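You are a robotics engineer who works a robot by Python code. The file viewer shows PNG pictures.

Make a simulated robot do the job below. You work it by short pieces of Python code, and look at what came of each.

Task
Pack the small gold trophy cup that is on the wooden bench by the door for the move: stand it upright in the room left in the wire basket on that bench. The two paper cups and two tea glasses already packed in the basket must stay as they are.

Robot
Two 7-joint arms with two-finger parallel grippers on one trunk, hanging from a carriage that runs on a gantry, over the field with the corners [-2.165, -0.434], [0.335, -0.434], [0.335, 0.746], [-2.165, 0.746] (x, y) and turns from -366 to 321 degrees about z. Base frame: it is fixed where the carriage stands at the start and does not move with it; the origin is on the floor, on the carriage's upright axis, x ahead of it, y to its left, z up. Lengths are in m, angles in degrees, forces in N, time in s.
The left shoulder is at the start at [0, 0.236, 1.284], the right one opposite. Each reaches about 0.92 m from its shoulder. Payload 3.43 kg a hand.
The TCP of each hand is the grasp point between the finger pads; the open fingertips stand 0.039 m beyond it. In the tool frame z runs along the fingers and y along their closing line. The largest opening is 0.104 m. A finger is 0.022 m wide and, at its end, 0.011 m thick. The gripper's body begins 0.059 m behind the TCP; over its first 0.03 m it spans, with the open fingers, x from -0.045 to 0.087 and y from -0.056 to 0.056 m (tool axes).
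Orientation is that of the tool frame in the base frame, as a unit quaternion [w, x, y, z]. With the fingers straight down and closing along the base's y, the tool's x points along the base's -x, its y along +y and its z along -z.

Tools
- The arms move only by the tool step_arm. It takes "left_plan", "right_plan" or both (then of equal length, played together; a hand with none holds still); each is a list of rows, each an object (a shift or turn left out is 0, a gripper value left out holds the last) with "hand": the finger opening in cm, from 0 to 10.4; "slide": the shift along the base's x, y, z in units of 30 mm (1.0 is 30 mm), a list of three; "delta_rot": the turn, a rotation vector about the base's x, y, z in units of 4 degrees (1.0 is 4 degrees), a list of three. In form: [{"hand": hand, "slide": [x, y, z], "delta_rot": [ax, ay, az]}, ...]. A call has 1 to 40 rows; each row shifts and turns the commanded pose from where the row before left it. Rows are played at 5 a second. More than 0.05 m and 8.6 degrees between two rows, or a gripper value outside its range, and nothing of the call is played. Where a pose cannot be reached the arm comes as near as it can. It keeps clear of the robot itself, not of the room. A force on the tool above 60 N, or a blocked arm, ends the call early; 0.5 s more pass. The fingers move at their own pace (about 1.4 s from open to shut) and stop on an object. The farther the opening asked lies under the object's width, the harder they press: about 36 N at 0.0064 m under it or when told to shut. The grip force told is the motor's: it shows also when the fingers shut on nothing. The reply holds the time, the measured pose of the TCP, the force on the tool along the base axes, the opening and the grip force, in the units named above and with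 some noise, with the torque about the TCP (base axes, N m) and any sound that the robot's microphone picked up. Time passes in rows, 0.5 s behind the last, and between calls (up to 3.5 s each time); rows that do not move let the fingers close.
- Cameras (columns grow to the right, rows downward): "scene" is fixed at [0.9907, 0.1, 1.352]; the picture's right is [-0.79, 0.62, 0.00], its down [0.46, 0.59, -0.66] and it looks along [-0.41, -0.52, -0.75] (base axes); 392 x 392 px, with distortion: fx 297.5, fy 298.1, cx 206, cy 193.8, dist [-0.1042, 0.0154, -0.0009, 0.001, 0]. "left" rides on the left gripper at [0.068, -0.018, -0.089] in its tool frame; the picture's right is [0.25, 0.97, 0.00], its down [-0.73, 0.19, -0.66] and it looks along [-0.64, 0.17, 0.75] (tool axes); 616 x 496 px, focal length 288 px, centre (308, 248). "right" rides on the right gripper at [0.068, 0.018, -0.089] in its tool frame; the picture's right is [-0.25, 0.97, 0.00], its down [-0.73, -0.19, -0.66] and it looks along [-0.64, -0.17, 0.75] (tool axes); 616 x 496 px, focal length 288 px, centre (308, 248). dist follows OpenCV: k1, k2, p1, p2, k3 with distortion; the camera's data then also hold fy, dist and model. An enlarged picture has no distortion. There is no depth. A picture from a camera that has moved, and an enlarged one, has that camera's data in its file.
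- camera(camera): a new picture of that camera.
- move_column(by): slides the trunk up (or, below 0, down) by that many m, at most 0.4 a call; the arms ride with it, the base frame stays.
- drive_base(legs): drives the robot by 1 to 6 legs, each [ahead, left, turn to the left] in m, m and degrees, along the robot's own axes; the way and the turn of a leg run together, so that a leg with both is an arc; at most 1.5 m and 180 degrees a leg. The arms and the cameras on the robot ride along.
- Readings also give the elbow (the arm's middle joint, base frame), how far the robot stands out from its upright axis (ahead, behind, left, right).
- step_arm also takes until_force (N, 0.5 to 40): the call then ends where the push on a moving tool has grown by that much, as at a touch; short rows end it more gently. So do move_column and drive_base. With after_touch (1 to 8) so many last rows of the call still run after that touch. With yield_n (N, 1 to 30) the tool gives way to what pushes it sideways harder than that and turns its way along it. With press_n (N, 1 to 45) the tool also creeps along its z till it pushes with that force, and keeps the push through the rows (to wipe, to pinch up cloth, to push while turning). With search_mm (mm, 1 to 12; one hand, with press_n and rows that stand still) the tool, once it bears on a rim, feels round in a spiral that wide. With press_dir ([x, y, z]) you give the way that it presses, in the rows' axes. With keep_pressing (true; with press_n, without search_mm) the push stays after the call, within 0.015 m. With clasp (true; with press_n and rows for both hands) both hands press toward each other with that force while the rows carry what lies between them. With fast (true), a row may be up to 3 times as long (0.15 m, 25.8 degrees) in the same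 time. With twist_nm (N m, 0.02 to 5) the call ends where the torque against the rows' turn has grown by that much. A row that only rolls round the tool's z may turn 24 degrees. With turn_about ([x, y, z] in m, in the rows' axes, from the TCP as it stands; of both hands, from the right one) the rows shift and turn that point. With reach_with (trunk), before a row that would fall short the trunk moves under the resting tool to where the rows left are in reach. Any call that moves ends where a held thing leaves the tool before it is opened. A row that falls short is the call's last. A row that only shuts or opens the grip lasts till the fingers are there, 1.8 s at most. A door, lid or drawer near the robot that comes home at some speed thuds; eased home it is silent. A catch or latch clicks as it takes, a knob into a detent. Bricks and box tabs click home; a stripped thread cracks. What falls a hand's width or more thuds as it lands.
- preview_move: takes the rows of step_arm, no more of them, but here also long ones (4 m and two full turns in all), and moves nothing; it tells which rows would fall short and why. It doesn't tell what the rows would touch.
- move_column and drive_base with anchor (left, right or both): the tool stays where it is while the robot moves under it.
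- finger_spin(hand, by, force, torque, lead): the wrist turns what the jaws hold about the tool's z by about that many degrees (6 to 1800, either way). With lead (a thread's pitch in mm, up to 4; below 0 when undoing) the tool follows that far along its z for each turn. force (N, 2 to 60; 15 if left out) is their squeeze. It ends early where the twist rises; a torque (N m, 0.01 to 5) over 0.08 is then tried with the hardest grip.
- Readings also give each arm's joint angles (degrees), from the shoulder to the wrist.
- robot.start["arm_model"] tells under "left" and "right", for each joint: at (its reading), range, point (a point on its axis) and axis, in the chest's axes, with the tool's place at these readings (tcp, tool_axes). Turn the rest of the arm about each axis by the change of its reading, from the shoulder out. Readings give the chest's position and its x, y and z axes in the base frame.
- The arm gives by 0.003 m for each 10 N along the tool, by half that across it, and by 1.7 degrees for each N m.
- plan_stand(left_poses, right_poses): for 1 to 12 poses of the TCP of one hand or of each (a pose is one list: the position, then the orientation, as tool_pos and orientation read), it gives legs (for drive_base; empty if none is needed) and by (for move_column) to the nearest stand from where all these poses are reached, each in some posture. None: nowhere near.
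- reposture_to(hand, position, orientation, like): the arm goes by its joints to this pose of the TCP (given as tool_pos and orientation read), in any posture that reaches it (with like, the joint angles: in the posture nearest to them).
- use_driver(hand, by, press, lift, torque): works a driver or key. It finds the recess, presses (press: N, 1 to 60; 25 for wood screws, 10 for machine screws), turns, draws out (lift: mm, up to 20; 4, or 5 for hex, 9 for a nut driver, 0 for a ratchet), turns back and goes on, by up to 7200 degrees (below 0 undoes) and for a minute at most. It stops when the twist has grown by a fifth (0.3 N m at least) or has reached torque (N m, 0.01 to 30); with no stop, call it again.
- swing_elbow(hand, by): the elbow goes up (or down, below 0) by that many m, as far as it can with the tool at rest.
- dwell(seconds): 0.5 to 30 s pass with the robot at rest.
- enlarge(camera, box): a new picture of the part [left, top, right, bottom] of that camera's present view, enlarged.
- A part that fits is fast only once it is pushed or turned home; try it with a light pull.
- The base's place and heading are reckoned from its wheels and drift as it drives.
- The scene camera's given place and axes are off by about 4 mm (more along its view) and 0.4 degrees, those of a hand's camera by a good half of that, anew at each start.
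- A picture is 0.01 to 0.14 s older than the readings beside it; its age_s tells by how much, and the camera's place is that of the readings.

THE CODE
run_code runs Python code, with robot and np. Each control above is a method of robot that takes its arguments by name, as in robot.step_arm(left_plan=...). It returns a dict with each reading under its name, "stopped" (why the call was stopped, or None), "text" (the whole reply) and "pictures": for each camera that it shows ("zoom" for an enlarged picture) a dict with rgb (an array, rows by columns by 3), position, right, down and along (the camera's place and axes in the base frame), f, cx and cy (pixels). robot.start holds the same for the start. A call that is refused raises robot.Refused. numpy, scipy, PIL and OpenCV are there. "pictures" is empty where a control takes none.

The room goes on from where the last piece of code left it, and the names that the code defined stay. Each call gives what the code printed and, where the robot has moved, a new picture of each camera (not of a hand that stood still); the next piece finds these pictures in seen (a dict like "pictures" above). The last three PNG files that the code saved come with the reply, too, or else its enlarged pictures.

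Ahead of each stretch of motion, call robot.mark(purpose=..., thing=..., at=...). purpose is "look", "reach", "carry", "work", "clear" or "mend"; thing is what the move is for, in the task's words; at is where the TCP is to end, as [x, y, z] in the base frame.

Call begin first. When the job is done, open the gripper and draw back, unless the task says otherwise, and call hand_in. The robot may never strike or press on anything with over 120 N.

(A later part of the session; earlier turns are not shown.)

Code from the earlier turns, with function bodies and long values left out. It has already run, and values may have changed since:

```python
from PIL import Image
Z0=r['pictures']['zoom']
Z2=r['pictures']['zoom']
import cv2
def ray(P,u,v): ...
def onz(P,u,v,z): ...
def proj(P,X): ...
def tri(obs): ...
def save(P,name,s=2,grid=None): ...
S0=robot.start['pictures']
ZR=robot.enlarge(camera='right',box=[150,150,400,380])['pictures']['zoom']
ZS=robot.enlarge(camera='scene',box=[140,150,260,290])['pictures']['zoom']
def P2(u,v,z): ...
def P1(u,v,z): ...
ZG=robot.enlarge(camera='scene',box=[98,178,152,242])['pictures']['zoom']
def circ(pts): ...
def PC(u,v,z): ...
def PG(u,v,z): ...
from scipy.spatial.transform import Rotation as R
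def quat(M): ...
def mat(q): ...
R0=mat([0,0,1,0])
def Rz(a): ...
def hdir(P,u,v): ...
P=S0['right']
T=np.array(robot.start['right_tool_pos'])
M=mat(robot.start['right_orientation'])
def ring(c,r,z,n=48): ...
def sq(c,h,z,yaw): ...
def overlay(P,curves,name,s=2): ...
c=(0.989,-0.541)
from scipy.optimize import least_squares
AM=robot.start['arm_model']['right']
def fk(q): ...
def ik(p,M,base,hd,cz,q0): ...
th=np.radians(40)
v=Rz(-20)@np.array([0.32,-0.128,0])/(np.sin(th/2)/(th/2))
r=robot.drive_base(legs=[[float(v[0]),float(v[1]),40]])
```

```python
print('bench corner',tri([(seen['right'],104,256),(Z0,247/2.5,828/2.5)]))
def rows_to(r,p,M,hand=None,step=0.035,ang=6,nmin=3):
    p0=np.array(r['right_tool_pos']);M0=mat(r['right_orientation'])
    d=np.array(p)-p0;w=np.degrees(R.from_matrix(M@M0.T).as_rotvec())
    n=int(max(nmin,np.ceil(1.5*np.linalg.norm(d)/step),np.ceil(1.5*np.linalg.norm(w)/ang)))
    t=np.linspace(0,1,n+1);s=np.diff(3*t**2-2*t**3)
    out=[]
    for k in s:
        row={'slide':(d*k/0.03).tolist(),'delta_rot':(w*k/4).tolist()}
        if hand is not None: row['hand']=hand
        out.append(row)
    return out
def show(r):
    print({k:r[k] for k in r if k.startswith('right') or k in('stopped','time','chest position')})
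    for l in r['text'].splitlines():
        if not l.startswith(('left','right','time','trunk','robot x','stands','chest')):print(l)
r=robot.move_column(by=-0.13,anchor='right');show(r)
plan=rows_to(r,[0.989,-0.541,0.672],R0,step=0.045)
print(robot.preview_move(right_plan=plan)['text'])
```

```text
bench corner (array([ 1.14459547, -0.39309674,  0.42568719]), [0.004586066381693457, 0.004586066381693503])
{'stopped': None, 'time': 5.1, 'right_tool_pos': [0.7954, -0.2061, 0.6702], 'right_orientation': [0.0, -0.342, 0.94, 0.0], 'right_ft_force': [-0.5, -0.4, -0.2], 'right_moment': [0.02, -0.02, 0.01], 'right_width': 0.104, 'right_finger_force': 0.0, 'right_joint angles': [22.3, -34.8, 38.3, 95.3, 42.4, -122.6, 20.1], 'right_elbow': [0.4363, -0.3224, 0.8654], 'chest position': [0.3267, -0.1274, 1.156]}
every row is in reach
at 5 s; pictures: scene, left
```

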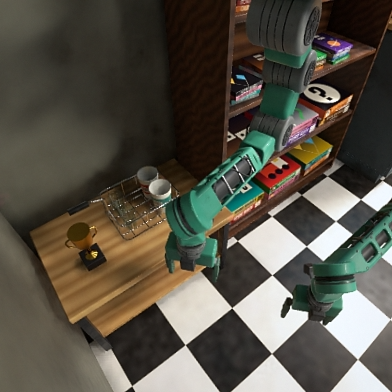

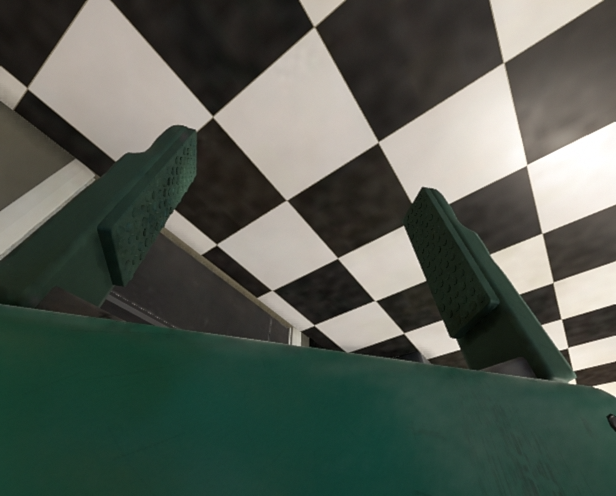

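```python
robot.mark(purpose='reach',thing='small gold trophy cup',at=[0.989,-0.541,0.672])
r=robot.step_arm(right_plan=plan);show(r)
H1=r['pictures']['right']
def trophy(c,z,yaw):return [ring(c,0.0357,z+0.1705),sq(c,0.0345,z,yaw),sq(c,0.0345,z+0.032,yaw),ring(c,0.022,z+0.032)]
overlay(H1,trophy((0.989,-0.541),0.43,0),'a.png',2)
```

```text
{'stopped': None, 'time': 8.1, 'right_tool_pos': [0.9887, -0.542, 0.6737], 'right_orientation': [0.002, 0.0, 1.0, 0.001], 'right_ft_force': [0.8, 1.3, 0.8], 'right_moment': [0.01, -0.05, 0.03], 'right_width': 0.104, 'right_finger_force': 0.1, 'right_joint angles': [64.6, 16.1, 28.0, 48.2, 37.0, -112.5, 12.1], 'right_elbow': [0.6452, -0.3849, 0.9117], "right joints allow a turn about the tool's z of": [160.0, -180.0], 'chest position': [0.3266, -0.1274, 1.1563]}
Traceback (most recent call last):
  File "code11", line 3, in <module>
    H1=r['pictures']['right']
       ~~~~~~~~~~~~~^^^^^^^^^
KeyError: 'right'
at 8 s; pictures: scene, right
```

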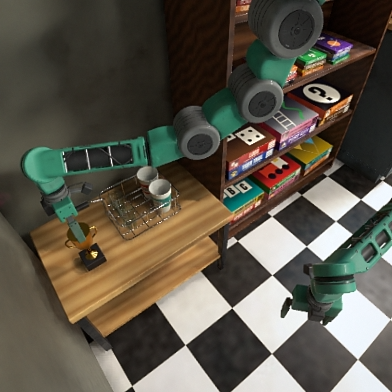

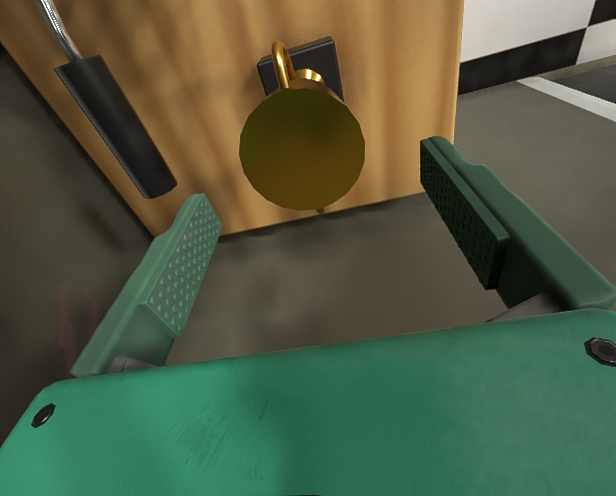

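```python
H1=seen['right']
def trophy(c,z,yaw):return [ring(c,0.0357,z+0.1705),sq(c,0.0345,z,yaw),sq(c,0.0345,z+0.032,yaw),ring(c,0.022,z+0.032)]
HZ1=robot.enlarge(camera='right',box=[190,20,430,225])['pictures']['zoom']
overlay(HZ1,trophy((0.989,-0.541),0.43,0),'a.png',2)
for z in (0.59,0.595,0.60,0.605):
    print(z,circ([onz(H1,u,v,z) for u,v in [(239.5,150),(250,114),(280,90),(305,88),(340,100),(365,145),(355,182),(320,207),(285,207),(252,187)]]))
```

```text
0.59 (array([ 0.9939, -0.5475]), np.float64(0.0389), np.float64(0.0003))
0.595 (array([ 0.9918, -0.5469]), np.float64(0.0378), np.float64(0.0003))
0.6 (array([ 0.9897, -0.5462]), np.float64(0.0367), np.float64(0.0003))
0.605 (array([ 0.9876, -0.5456]), np.float64(0.0355), np.float64(0.0003))
at 8 s; pictures: a.png
```

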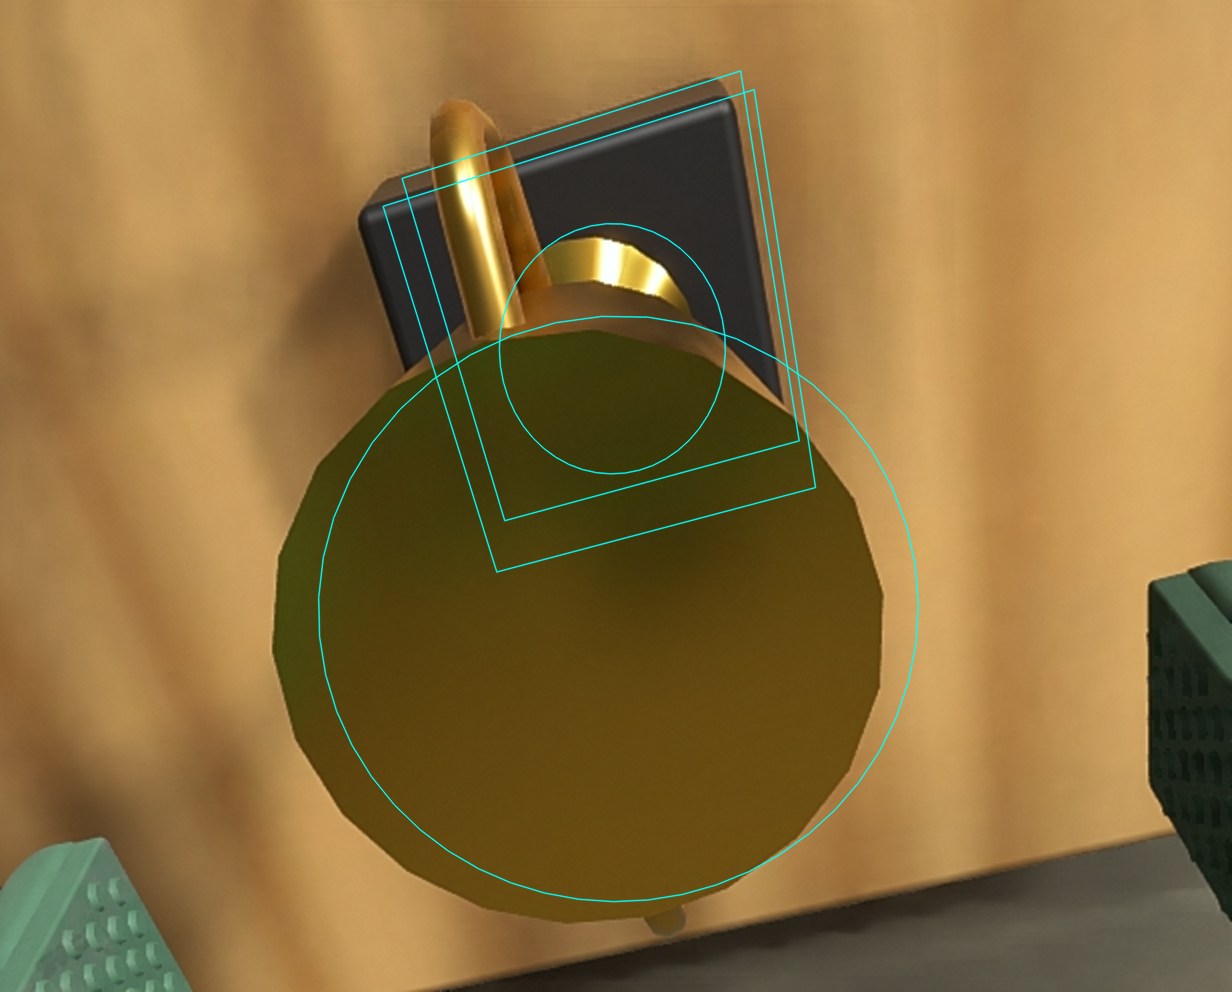

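```python
FL=robot.enlarge(camera='right',box=[80,180,280,350])['pictures']['zoom']
FR=robot.enlarge(camera='right',box=[370,125,580,300])['pictures']['zoom']
T=np.array(r['right_tool_pos']);M=mat(r['right_orientation'])
def pad(y):return np.array([[0.011,y,0.039],[-0.011,y,0.039],[-0.011,y,-0.031],[0.011,y,-0.031],[0.011,y,0.039]])@M.T+T
overlay(FL,[pad(-0.052)],'a.png',1.5);overlay(FR,[pad(0.052)],'b.png',1.5)
print(M.T@(H1['position']-T))
```

```text
[ 0.06694513  0.01697743 -0.08883471]
at 8 s; pictures: a.png, b.png
```

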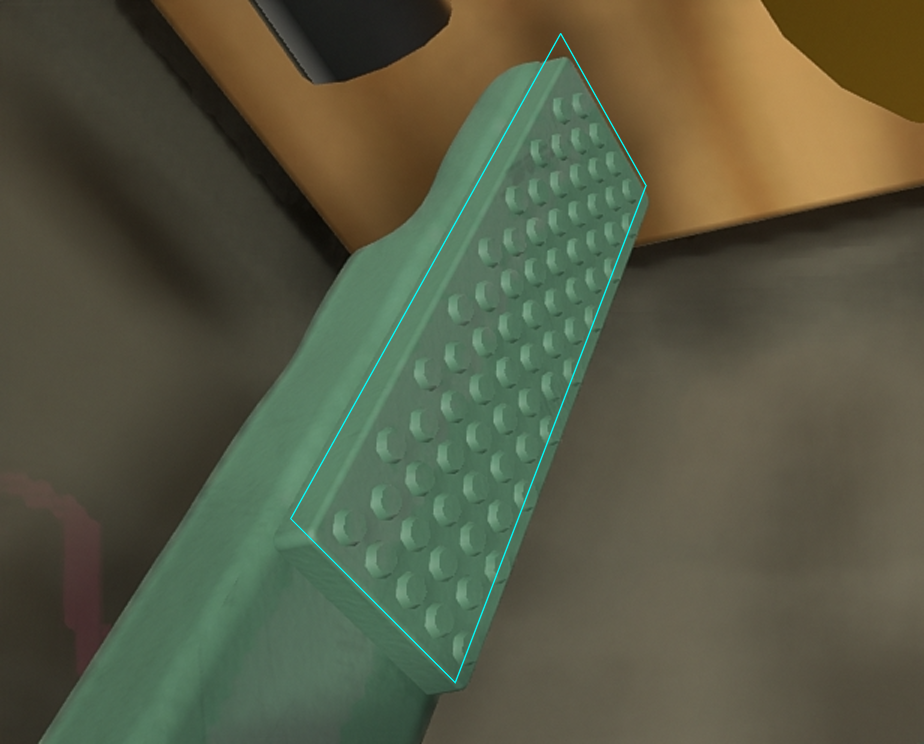

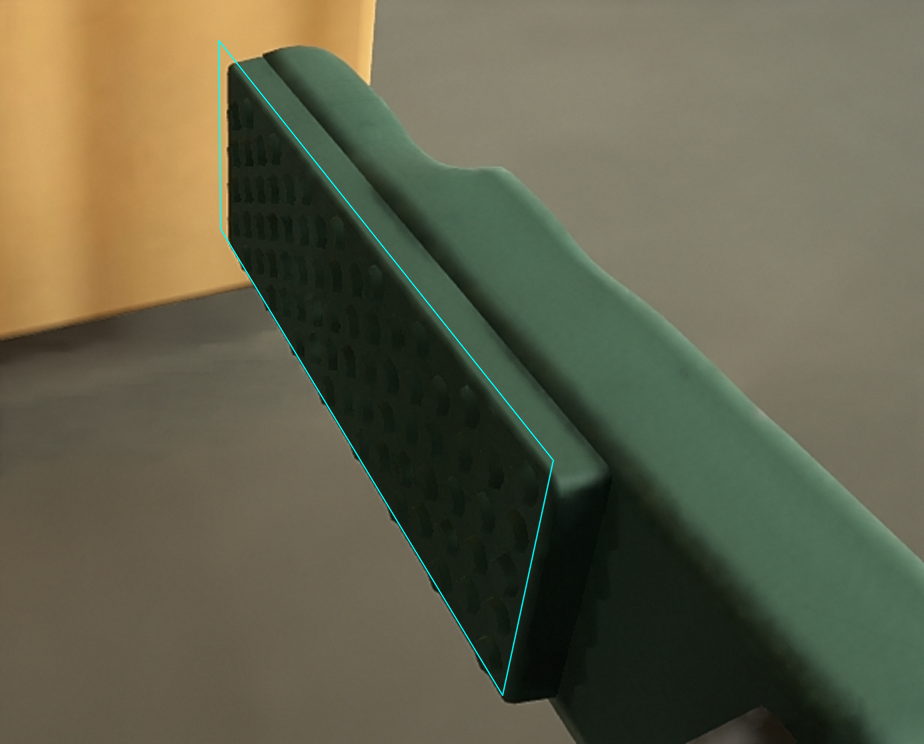

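```python
G=[0.988,-0.546,0.599]
robot.mark(purpose='reach',thing='small gold trophy cup',at=G)
plan=rows_to(r,G,R0,hand=9.2,step=0.02)+[{'hand':6.3}]+[{},{}]
r=robot.step_arm(right_plan=plan);show(r)
ZT=robot.enlarge(camera='scene',box=[40,190,130,280])['pictures']['zoom']
overlay(ZT,trophy((0.989,-0.541),0.43,0),'a.png',2.5)
```

```text
{'stopped': None, 'time': 11.3, 'right_tool_pos': [0.988, -0.5457, 0.5973], 'right_orientation': [-0.004, -0.001, 1.0, -0.001], 'right_ft_force': [0.6, 0.1, 0.8], 'right_mean force': [0.05, -0.16, 0.01], 'right_moment': [0.03, 0.01, 0.0], 'right_width': 0.071, 'right_finger_force': 35.1, 'right_joint angles': [64.8, 22.7, 18.8, 39.4, 29.3, -97.4, 4.8], 'right_elbow': [0.6566, -0.3888, 0.9088], "right joints allow a turn about the tool's z of": [170.0, -170.0], 'chest position': [0.3267, -0.1274, 1.1528]}
at 11 s; pictures: scene, right, a.png
```

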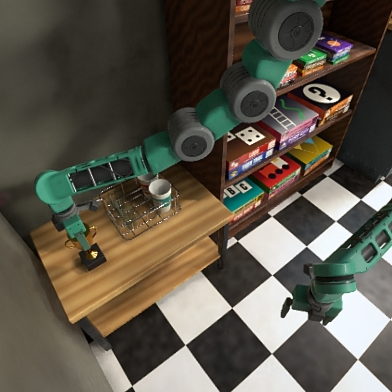

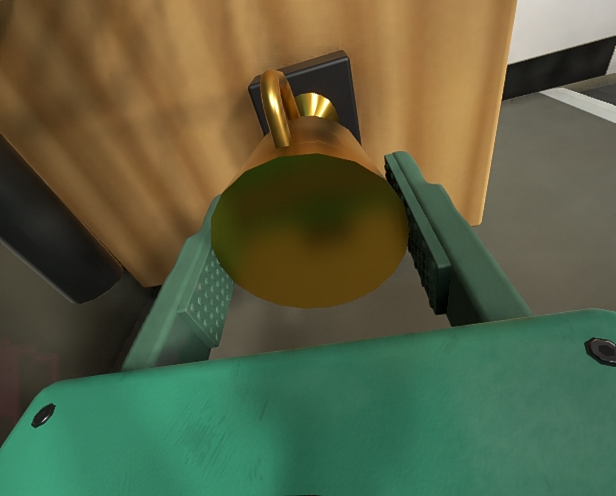

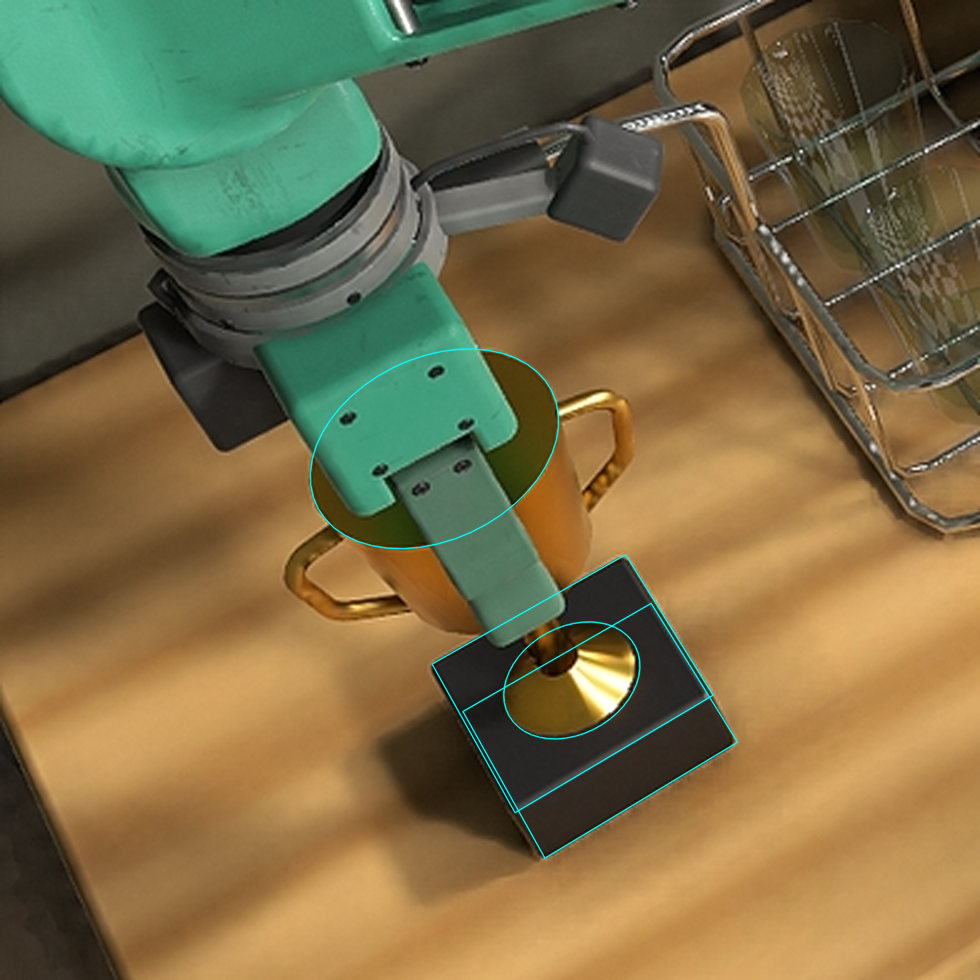

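```python
H2=seen['right']
print('handle end',tri([(H1,163,191),(Z0,250/2.5,361/2.5)]))
print('handle start',tri([(H1,78,61),(Z0,337/2.5,319/2.5)]))
print('bend',onz(Z0,405/2.5,300/2.5,0.59))
from scipy.special import comb
def bez(C,n=400):
    C=np.array(C);t=np.linspace(0,1,n)[:,None];k=len(C)-1
    return sum(comb(k,i)*t**i*(1-t)**(k-i)*C[i] for i in range(k+1))
p0=np.array(r['right_tool_pos']);HOV=np.array([0.7487,-0.6297,0.757])
path=bez([p0,p0+[0,0.0,0.15],p0+[-0.01,0.012,0.215],[0.79,-0.515,0.80],[0.75,-0.58,0.79],HOV])
s=np.r_[0,np.cumsum(np.linalg.norm(np.diff(path,axis=0),axis=1))]
n=24;t=np.linspace(0,1,n+1);u=(3*t**2-2*t**3)
W=np.stack([np.interp(u*s[-1],s,path[:,i]) for i in range(3)],1)
k=np.clip((u-0.25)/0.75,0,1);yaw=-45*(3*k**2-2*k**3)
# clearance of the base box to the obstacles (scene coordinates)
obs=np.vstack([ring((0.67,-0.5806),0.0403,0.556),ring((0.67,-0.669),0.0403,0.556),ring((0.8146,-0.58),0.03,0.527),ring((0.8146,-0.669),0.03,0.527),np.linspace([0.862,-0.528,0.525],[0.862,-0.72,0.525]),np.linspace([0.862,-0.528,0.525],[0.617,-0.528,0.525]),np.linspace([0.86,-0.62,0.525],[0.86,-0.62,0.595]),np.linspace([0.86,-0.62,0.595],[0.99,-0.612,0.62])])
for w,y in zip(W,yaw):
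    c=w+[0.001,0.0047,0.43+0.016-0.5973]
    q=np.abs((obs-c)@Rz(y))-[0.0345,0.0345,0.016]
    print(w.round(3),round(y),np.linalg.norm(np.maximum(q,0),axis=1).min().round(3))
plan=[{'slide':(d/0.03).tolist(),'delta_rot':[0,0,float(a/4)]} for d,a in zip(np.diff(W,axis=0),np.diff(yaw))]
print(robot.preview_move(right_plan=plan)['text'])
```

```text
handle end (array([ 0.9879667 , -0.63646718,  0.59763082]), [0.002946559464094754, 0.002946559464094912])
handle start (array([ 0.91524483, -0.65552666,  0.57277969]), [0.000614305722719545, 0.0006143057227199078])
bend [ 0.86491791 -0.62357128  0.59      ]
[ 0.988 -0.546  0.597] 0 0.112
[ 0.988 -0.546  0.599] 0 0.111
[ 0.988 -0.546  0.606] 0 0.107
[ 0.988 -0.546  0.615] 0 0.103
[ 0.988 -0.545  0.629] 0 0.097
[ 0.987 -0.545  0.645] 0 0.093
[ 0.986 -0.545  0.663] 0 0.09
[ 0.983 -0.544  0.684] 0 0.075
[ 0.977 -0.542  0.706] 0 0.058
[ 0.968 -0.541  0.728] -1 0.048
[ 0.953 -0.539  0.749] -3 0.042
[ 0.933 -0.538  0.765] -7 0.042
[ 0.91  -0.538  0.777] -12 0.041
[ 0.885 -0.54   0.785] -17 0.041
[ 0.859 -0.543  0.789] -22 0.042
[ 0.835 -0.548  0.791] -28 0.042
[ 0.812 -0.556  0.79 ] -33 0.051
[ 0.791 -0.566  0.787] -37 0.061
[ 0.775 -0.577  0.783] -40 0.062
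[ 0.762 -0.59   0.778] -42 0.055
[ 0.755 -0.603  0.772] -44 0.049
[ 0.751 -0.614  0.766] -45 0.043
[ 0.749 -0.623  0.761] -45 0.039
[ 0.749 -0.628  0.758] -45 0.037
[ 0.749 -0.63   0.757] -45 0.036
every row is in reach
at 11 s; pictures: scene
```

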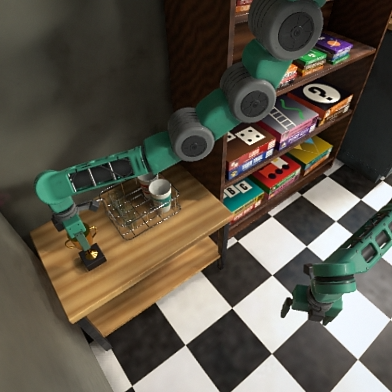

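```python
robot.mark(purpose='carry',thing='small gold trophy cup',at=HOV.tolist())
rg=r
r=robot.step_arm(right_plan=plan+[{},{}]);show(r)
HZ3=robot.enlarge(camera='right',box=[150,0,470,258])['pictures']['zoom']
ZH=robot.enlarge(camera='scene',box=[85,130,200,245])['pictures']['zoom']
off=np.array([0.001,-0.0047])
items=[((0.67,-0.5806),0.0403,0.556),((0.67,-0.669),0.0403,0.556),((0.8146,-0.58),0.03,0.527),((0.8146,-0.669),0.03,0.527)]
T=np.array(r['right_tool_pos'])
overlay(HZ3,[ring(np.array(c)+off,a,z) for c,a,z in items]+trophy(T[:2]+[0.0014,-0.0014],T[2]-0.1673,-45)[:3],'a.png',2)
overlay(ZH,trophy(T[:2]+[0.001,0.0047],T[2]-0.1673,-45),'b.png',2.5)
```

```text
{'stopped': None, 'time': 16.6, 'right_tool_pos': [0.7502, -0.6306, 0.7565], 'right_orientation': [-0.002, 0.384, 0.923, 0.001], 'right_ft_force': [-0.6, -0.1, -1.9], 'right_mean force': [-0.23, -0.08, -2.81], 'right_moment': [-0.02, 0.03, 0.01], 'right_width': 0.071, 'right_finger_force': 35.0, 'right_joint angles': [89.8, -23.5, 55.7, 76.2, 53.6, -139.7, 49.1], 'right_elbow': [0.5122, -0.3474, 0.8902], "right joints allow a turn about the tool's z of": [130.0, -230.0], 'chest position': [0.3267, -0.1272, 1.1532]}
at 17 s; pictures: scene, right, a.png, b.png
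```

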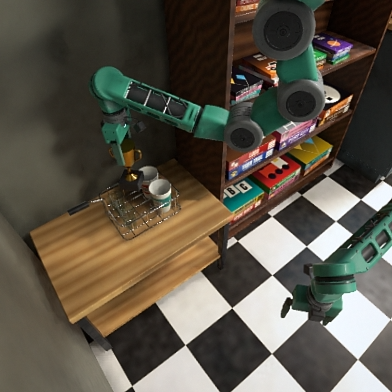

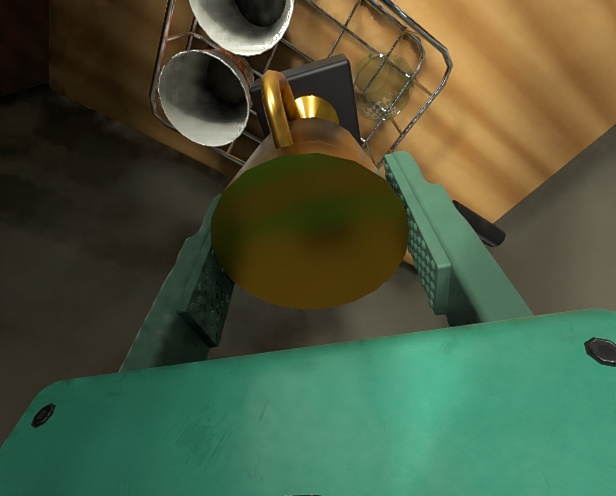

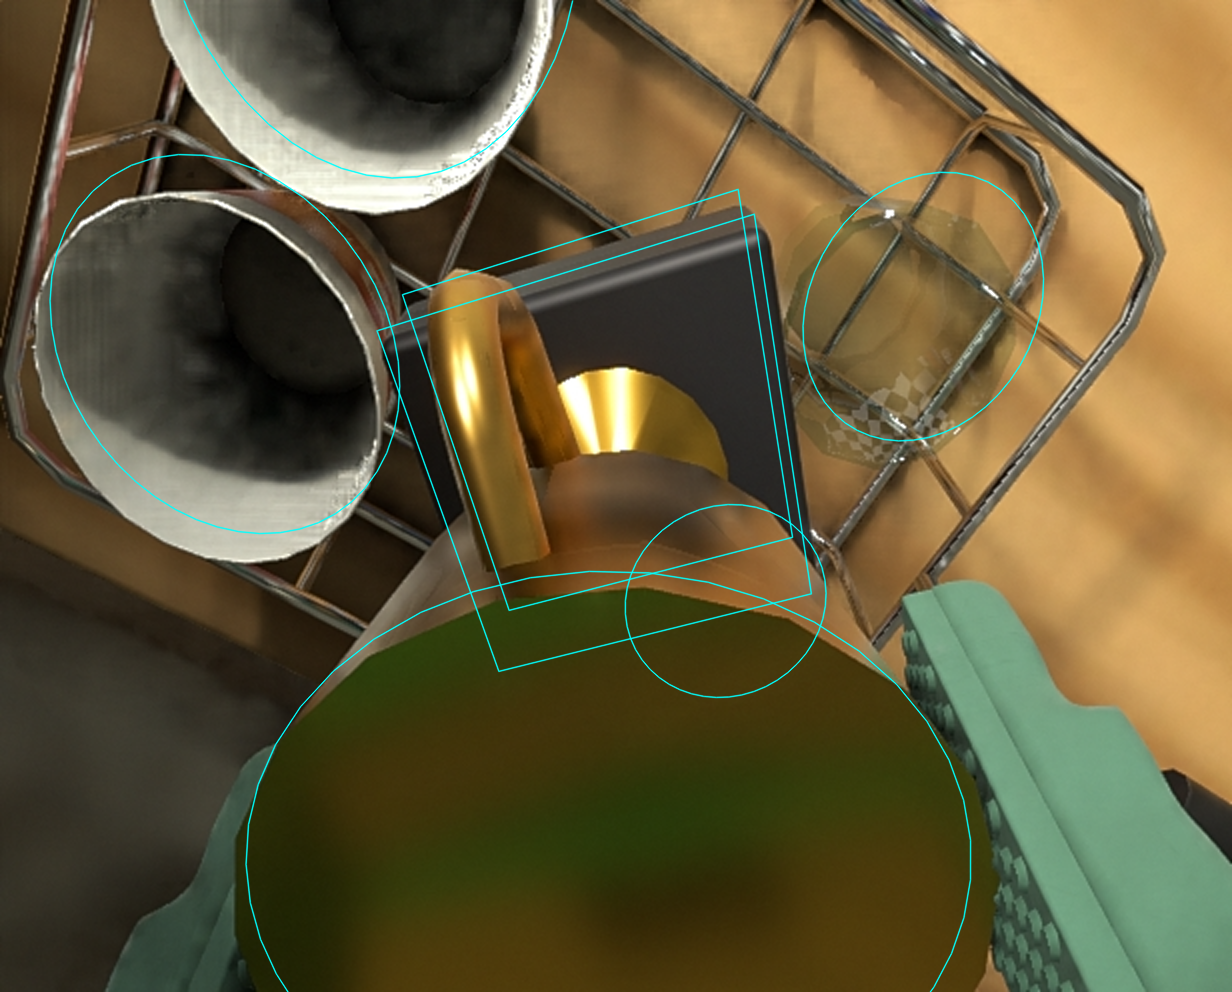

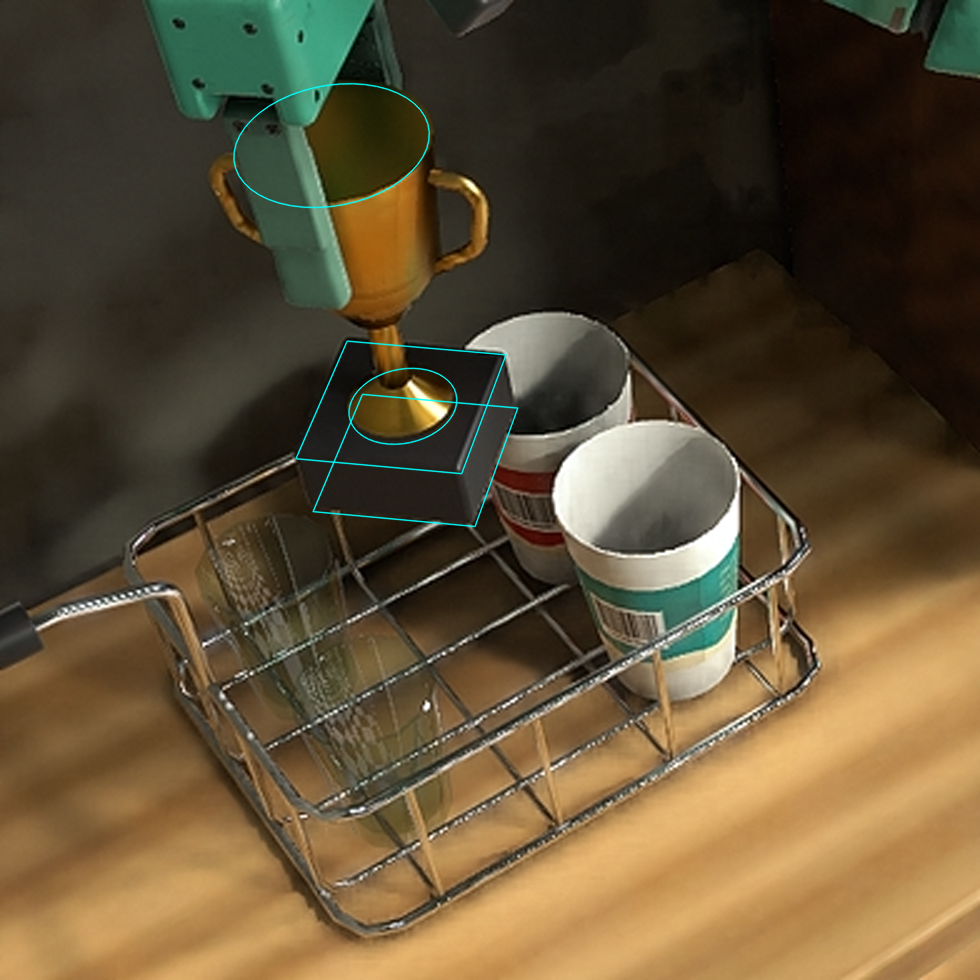

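```python
def PH(u,v,z):return onz(HZ3,u/2,v/2,z).round(4)
red=[(36,340),(50,260),(100,208),(180,194),(280,222),(350,300),(382,400),(365,490),(320,540),(245,562),(150,530),(75,450)]
grn=[(152,5),(180,70),(240,155),(300,198),(375,214),(440,198),(500,148),(540,80),(553,10)]
gl=[(790,330),(815,255),(885,212),(960,225),(1010,290),(1010,365),(965,430),(880,467),(810,435)]
for z in (0.55,0.556,0.562):print(z,circ([PH(u,v,z) for u,v in red]),circ([PH(u,v,z) for u,v in grn]))
for z in (0.52,0.527):print(z,circ([PH(u,v,z) for u,v in gl]))
zt=T[2]-0.1673+0.032
a,b,c=PH(770,224,zt),PH(382,340,zt),PH(806,510,zt);print(a,b,c,np.linalg.norm(a-b))
e=(b-a)/np.linalg.norm(b-a);f=(c-a)/np.linalg.norm(c-a);print('centre',(a+b)/2+f*np.linalg.norm(a-b)/2,np.degrees(np.arctan2(f[1],f[0])))
print('wire crossing',tri([(HZ3,748/2,108/2),(ZG,808/2.5,680/2.5)]),tri([(HZ3,905/2,226/2),(ZG,592/2.5,800/2.5)]),tri([(HZ3,1158/2,218/2),(ZG,440/2.5,738/2.5)]))
print('wires',PH(748,108,0.438),PH(560,190,0.438),PH(410,278,0.438),PH(400,435,0.438))
```

```text
0.55 (array([ 0.6691, -0.6842]), np.float64(0.0415), np.float64(0.0005)) (array([ 0.6689, -0.5941]), np.float64(0.0412), np.float64(0.0003))
0.556 (array([ 0.6701, -0.6819]), np.float64(0.0407), np.float64(0.0005)) (array([ 0.6698, -0.5936]), np.float64(0.0404), np.float64(0.0003))
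0.562 (array([ 0.671 , -0.6796]), np.float64(0.0398), np.float64(0.0005)) (array([ 0.6708, -0.5931]), np.float64(0.0395), np.float64(0.0003))
0.52 (array([ 0.8171, -0.5938]), np.float64(0.0303), np.float64(0.0009))
0.527 (array([ 0.8149, -0.5933]), np.float64(0.0296), np.float64(0.0008))
[ 0.7548 -0.583   0.6212] [ 0.7043 -0.633   0.6212] [ 0.7892 -0.6187  0.6212] 0.07106511098985215
centre [ 0.75420512 -0.63358686  0.6212    ] -46.06242476971342
wire crossing (array([ 0.76358561, -0.57168215,  0.42252682]), [0.002132729384834738, 0.0021327293848347104]) (array([ 0.82450159, -0.57126581,  0.42495446]), [0.0017226656368525529, 0.001722665636852741]) (array([ 0.85736146, -0.539525  ,  0.51585548]), [0.0014423294021543988, 0.0014423294021543803])
wires [ 0.7637 -0.5726  0.438 ] [ 0.7255 -0.6178  0.438 ] [ 0.6952 -0.6624  0.438 ] [ 0.7111 -0.7077  0.438 ]
at 17 s; pictures: none, as the robot has not moved
```

```python
PL=np.array([0.748,-0.6346,0.605])
robot.mark(purpose='carry',thing='small gold trophy cup',at=PL.tolist())
n=16;t=np.linspace(0,1,n+1);u=3*t**2-2*t**3
k=np.clip(t/0.3,0,1);k=3*k**2-2*k**3
W=np.c_[T[0]+(PL[0]-T[0])*k,T[1]+(PL[1]-T[1])*k,T[2]+(0.622-T[2])*u]
r=robot.step_arm(right_plan=[{'slide':(d/0.03).tolist()} for d in np.diff(W,axis=0)]);show(r)
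A=robot.enlarge(camera='scene',box=[95,155,190,250])['pictures']['zoom']
overlay(A,[ring(*i) for i in items],'a.png',2.5)
```

```text
{'stopped': None, 'time': 20.0, 'right_tool_pos': [0.7484, -0.6332, 0.6232], 'right_orientation': [-0.002, 0.384, 0.923, 0.002], 'right_ft_force': [-0.2, -0.7, -2.6], 'right_moment': [0.0, -0.01, 0.01], 'right_width': 0.071, 'right_finger_force': 35.0, 'right_joint angles': [90.3, -17.2, 38.9, 70.2, 36.8, -112.6, 31.7], 'right_elbow': [0.5066, -0.3451, 0.8624], "right joints allow a turn about the tool's z of": [140.0, -200.0], 'chest position': [0.3265, -0.1271, 1.1532]}
at 20 s; pictures: scene, right, a.png
```

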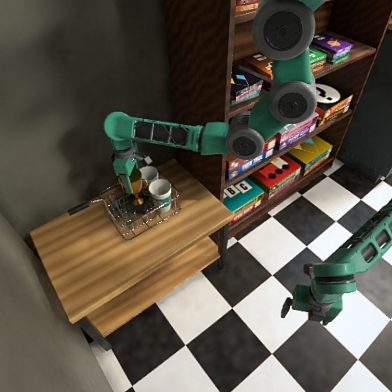

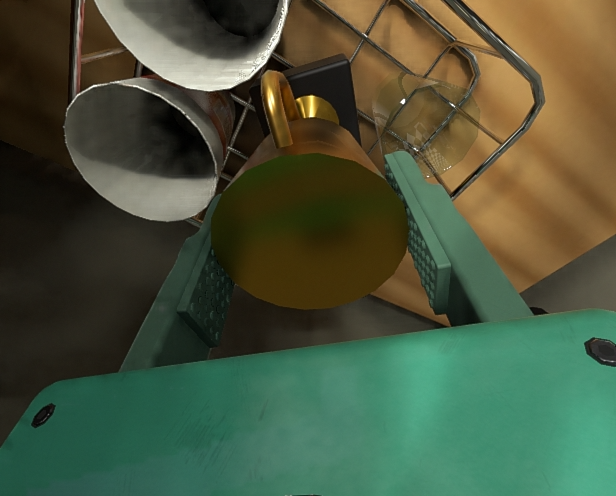

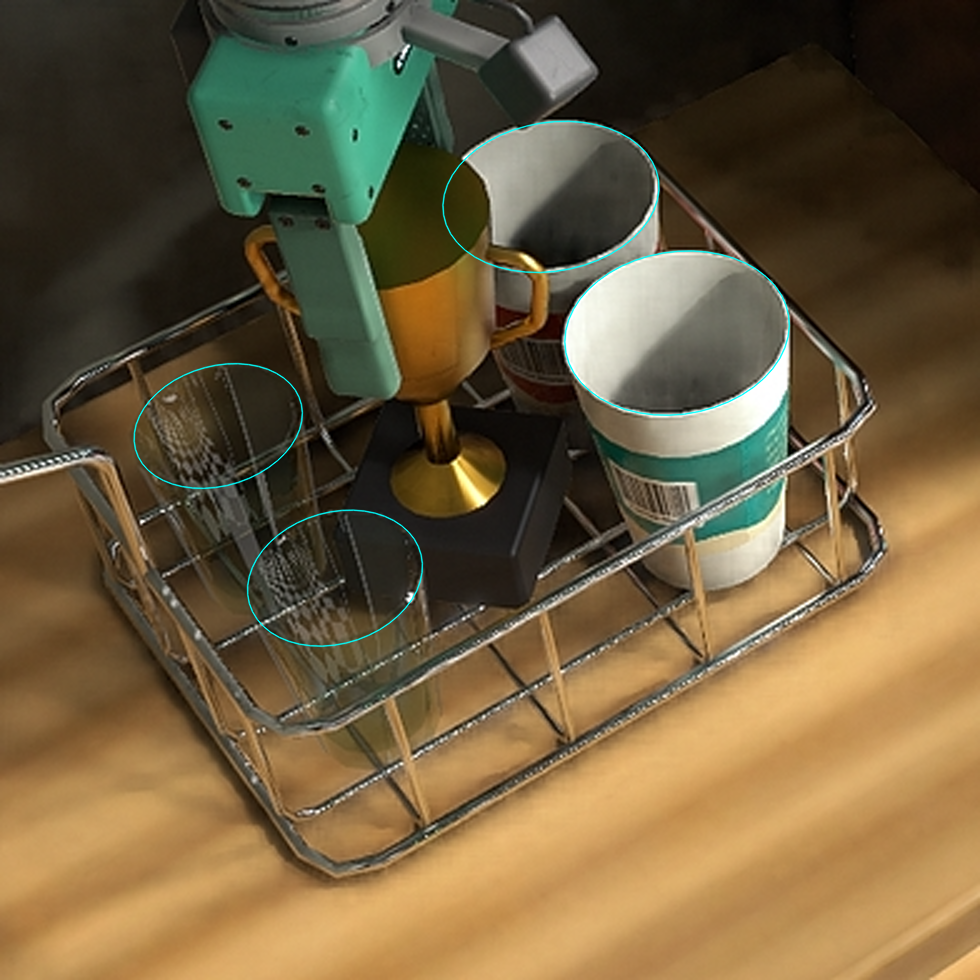

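```python
robot.mark(purpose='carry',thing='small gold trophy cup',at=PL.tolist())
r=robot.step_arm(right_plan=[{'slide':[0,-0.0005/0.03,-0.0035/0.03]}]*3+[{'slide':[0,0,-0.0015/0.03]}]*13,until_force=3.0);show(r)
A=robot.enlarge(camera='scene',box=[95,155,190,250])['pictures']['zoom']
overlay(A,[ring(*i) for i in items],'a.png',2.5)
```

```text
{'stopped': "stopped in row 12 (right hand): the force on the tool changed by as much as was asked; the commanded pose now lies on the row's line, as far along as the tool got", 'time': 23.0, 'right_tool_pos': [0.7463, -0.6341, 0.6027], 'right_orientation': [-0.004, 0.384, 0.923, 0.001], 'right_ft_force': [0.0, -0.3, -2.3], 'right_moment': [0.04, 0.0, 0.03], 'right_width': 0.071, 'right_finger_force': 35.2, 'right_joint angles': [90.5, -15.8, 36.8, 68.2, 34.9, -108.8, 29.6], 'right_elbow': [0.5066, -0.3454, 0.8601], "right joints allow a turn about the tool's z of": [140.0, -200.0], 'chest position': [0.3266, -0.1272, 1.1531]}
stopped in row 12 (right hand): the force on the tool changed by as much as was asked; the commanded pose now lies on the row's line, as far along as the tool got
at 23 s; pictures: scene, right, a.png
```

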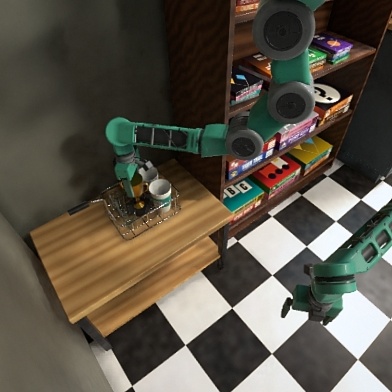

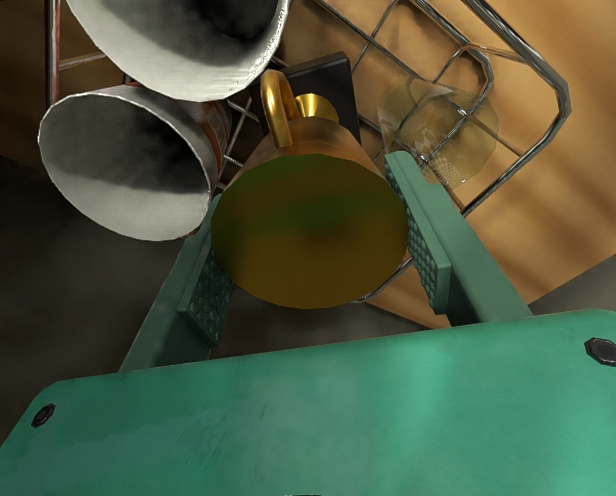

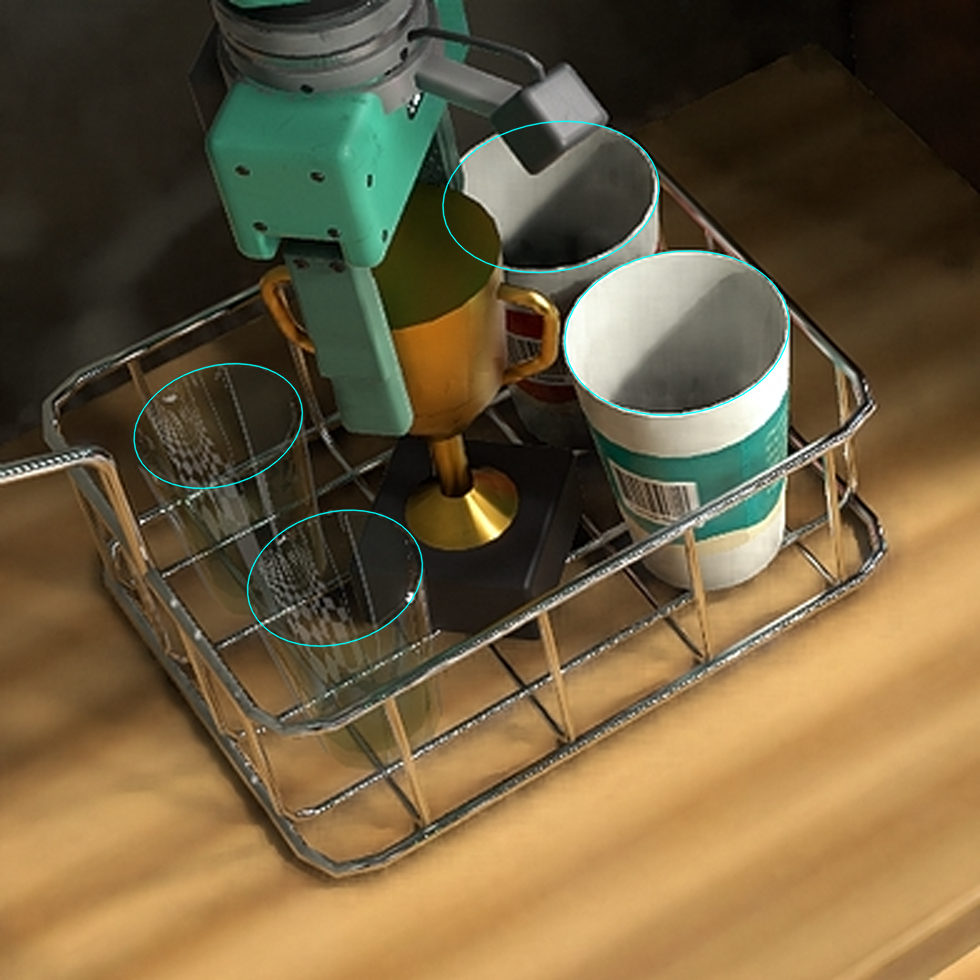

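```python
r=robot.dwell(seconds=0.6);show(r)
```

```text
{'stopped': None, 'time': 23.6, 'right_tool_pos': [0.7466, -0.6345, 0.6028], 'right_orientation': [-0.003, 0.385, 0.923, 0.001], 'right_ft_force': [-0.6, 0.6, -2.7], 'right_mean force': [-0.12, 0.34, -2.29], 'right_moment': [0.01, -0.01, 0.03], 'right_width': 0.071, 'right_finger_force': 35.7, 'right_joint angles': [90.4, -15.8, 36.7, 68.2, 34.8, -108.8, 29.6], 'right_elbow': [0.5066, -0.3454, 0.8601], 'chest position': [0.3266, -0.1272, 1.1532]}
at 24 s; pictures: scene
```

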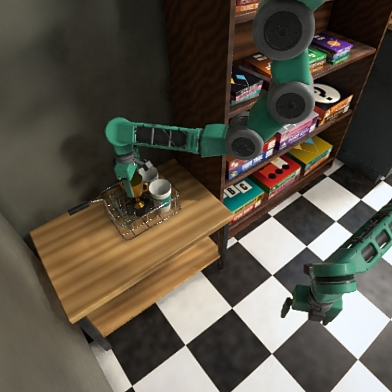

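```python
robot.mark(purpose='carry',thing='small gold trophy cup',at=[0.7466,-0.6345,0.6018])
r=robot.step_arm(right_plan=[{'slide':[0,0,-0.001/0.03]},{},{},{}]);show(r)
```

```text
{'stopped': None, 'time': 24.5, 'right_tool_pos': [0.7463, -0.6355, 0.603], 'right_orientation': [-0.003, 0.384, 0.923, 0.002], 'right_ft_force': [0.2, -0.4, -0.3], 'right_mean force': [-0.08, -0.29, -0.56], 'right_moment': [0.04, -0.05, 0.0], 'right_width': 0.071, 'right_finger_force': 34.6, 'right_joint angles': [90.6, -15.7, 36.7, 68.1, 34.9, -108.8, 29.5], 'right_elbow': [0.5066, -0.3454, 0.8601], "right joints allow a turn about the tool's z of": [140.0, -200.0], 'chest position': [0.3267, -0.1274, 1.1532]}
at 25 s; pictures: scene
```

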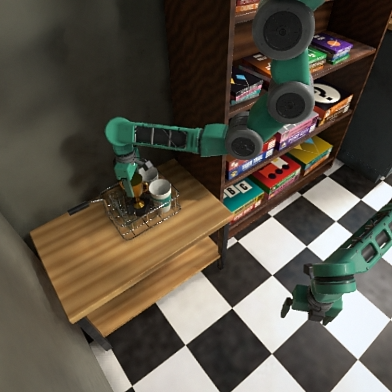

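```python
H4=robot.camera(camera='right')['pictures']['right']
red4=[(38,140),(48,106),(82,94),(125,99),(170,124),(200,165),(209,200),(195,231),(155,241),(105,228),(58,188)]
for z in (0.548,0.552,0.556,0.56):print(z,circ([onz(H4,u,v,z) for u,v in red4]),circ([PH(u,v,z) for u,v in red]))
```

```text
0.548 (array([ 0.666 , -0.6901]), np.float64(0.043), np.float64(0.0006)) (array([ 0.6688, -0.685 ]), np.float64(0.0418), np.float64(0.0005))
0.552 (array([ 0.6673, -0.6869]), np.float64(0.0418), np.float64(0.0006)) (array([ 0.6694, -0.6835]), np.float64(0.0412), np.float64(0.0005))
0.556 (array([ 0.6686, -0.6837]), np.float64(0.0406), np.float64(0.0006)) (array([ 0.6701, -0.6819]), np.float64(0.0407), np.float64(0.0005))
0.56 (array([ 0.6699, -0.6805]), np.float64(0.0394), np.float64(0.0006)) (array([ 0.6707, -0.6804]), np.float64(0.0401), np.float64(0.0005))
at 25 s; pictures: none, as the robot has not moved
```

```python
robot.mark(purpose='clear',thing='small gold trophy cup',at=[0.7463,-0.6355,0.76])
plan=[{'hand':8.1},{}]+[{'slide':[0,0,d/0.03]} for d in (0.004,0.009,0.014,0.019)]+[{'slide':[0,0,d/0.03],'hand':10.4} for d in (0.024,0.027,0.025,0.019,0.011,0.005)]
r=robot.step_arm(right_plan=plan);show(r)
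A=robot.enlarge(camera='scene',box=[95,155,190,250])['pictures']['zoom']
overlay(A,[ring(*i) for i in items]+trophy((0.747,-0.6325),0.4355,-46),'a.png',2.5)
B=robot.enlarge(camera='right',box=[150,0,470,258])['pictures']['zoom']
overlay(B,[ring((0.6701,-0.6819),0.0407,0.556),ring((0.6698,-0.5936),0.0404,0.556),ring((0.8149,-0.5933),0.0296,0.527)]+trophy((0.7485,-0.637),0.437,-46),'b.png',2)
```

```text
{'stopped': None, 'time': 27.9, 'right_tool_pos': [0.7479, -0.6345, 0.7576], 'right_orientation': [-0.003, 0.383, 0.924, 0.001], 'right_ft_force': [0.3, -0.9, -0.4], 'right_moment': [0.01, 0.01, 0.01], 'right_width': 0.1038, 'right_finger_force': 0.1, 'right_joint angles': [90.5, -24.3, 58.0, 74.3, 52.9, -138.6, 47.4], 'right_elbow': [0.5121, -0.3519, 0.8907], "right joints allow a turn about the tool's z of": [130.0, -230.0], 'chest position': [0.3268, -0.1273, 1.1532]}
at 28 s; pictures: scene, right, a.png, b.png
```

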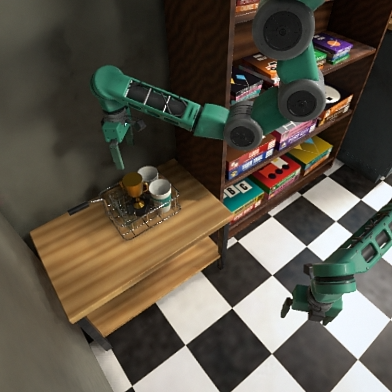

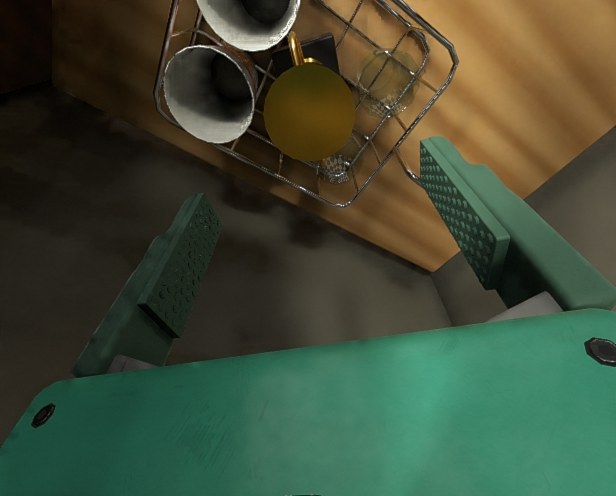

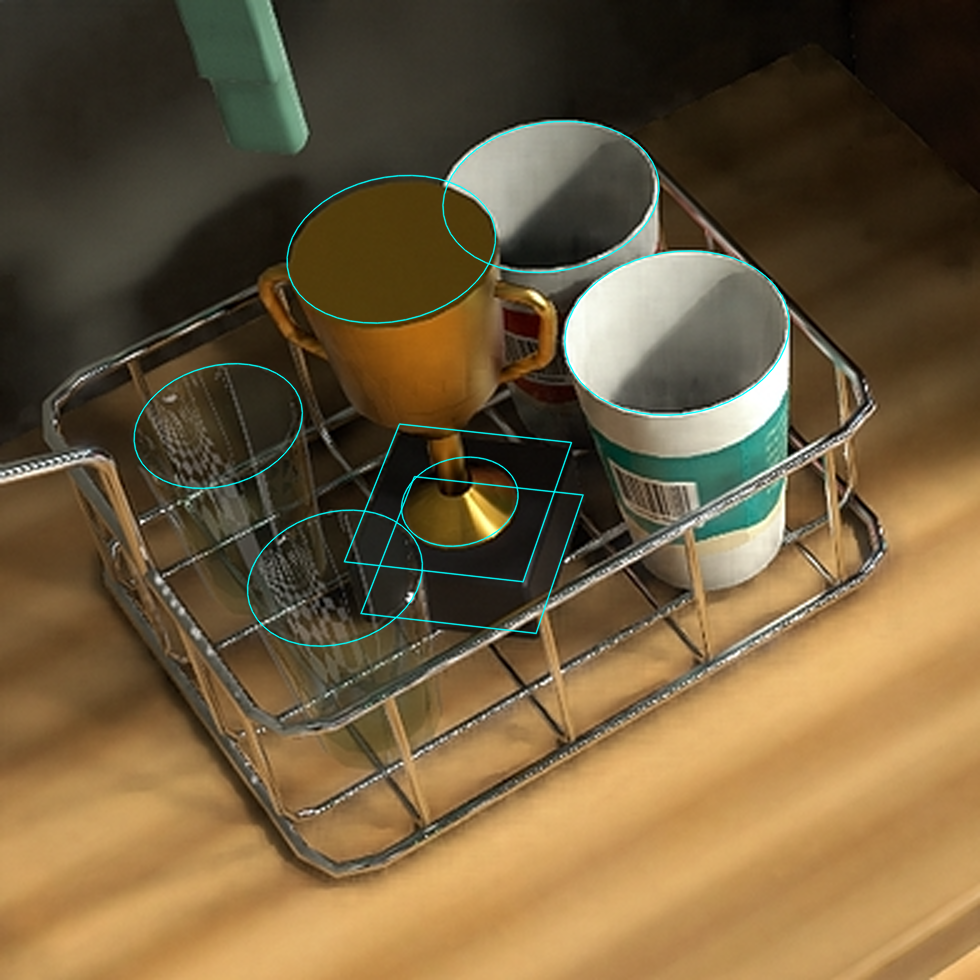

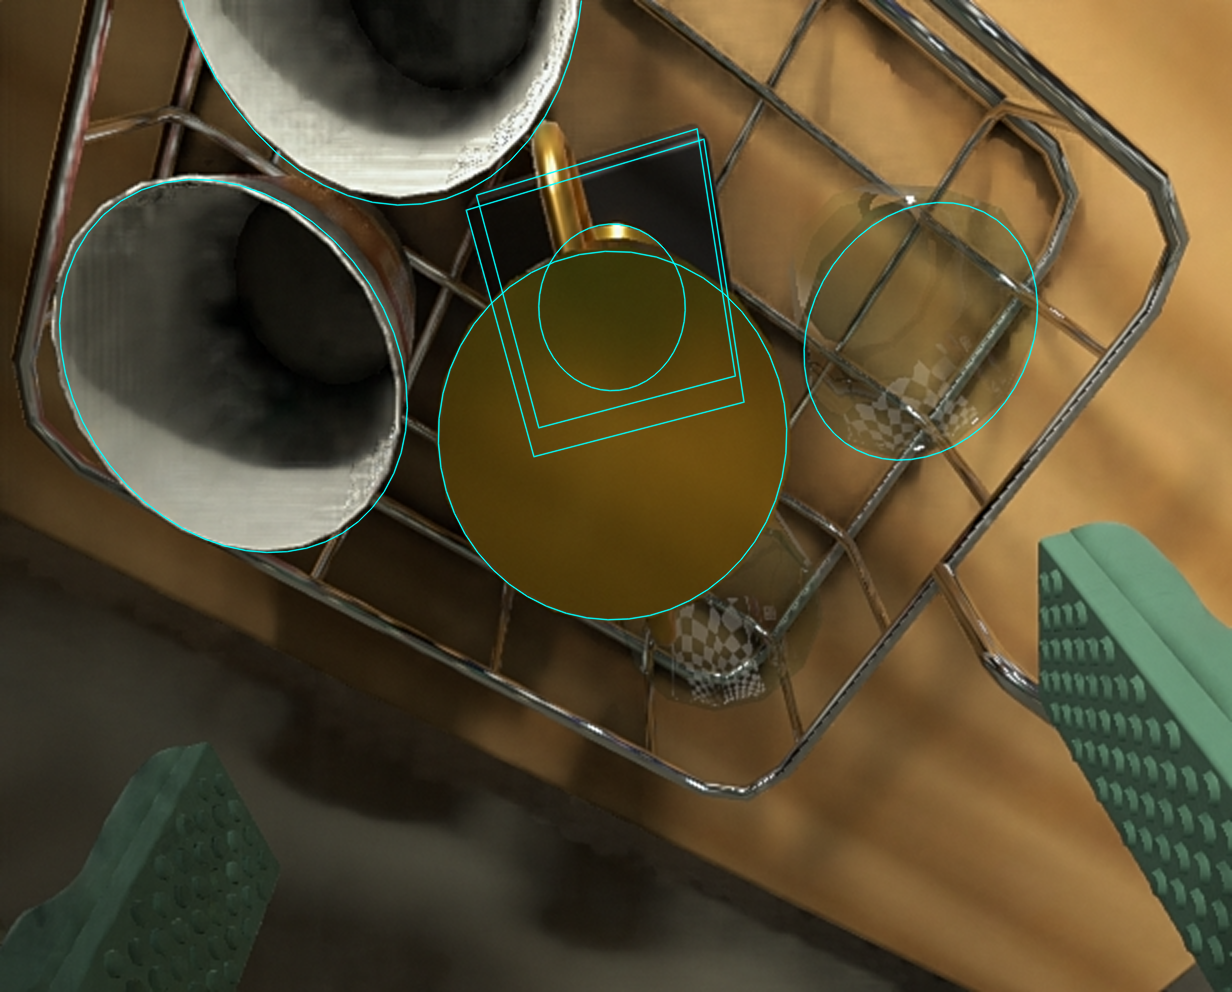

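Request:
hand_in()

```text
Handed in.
```

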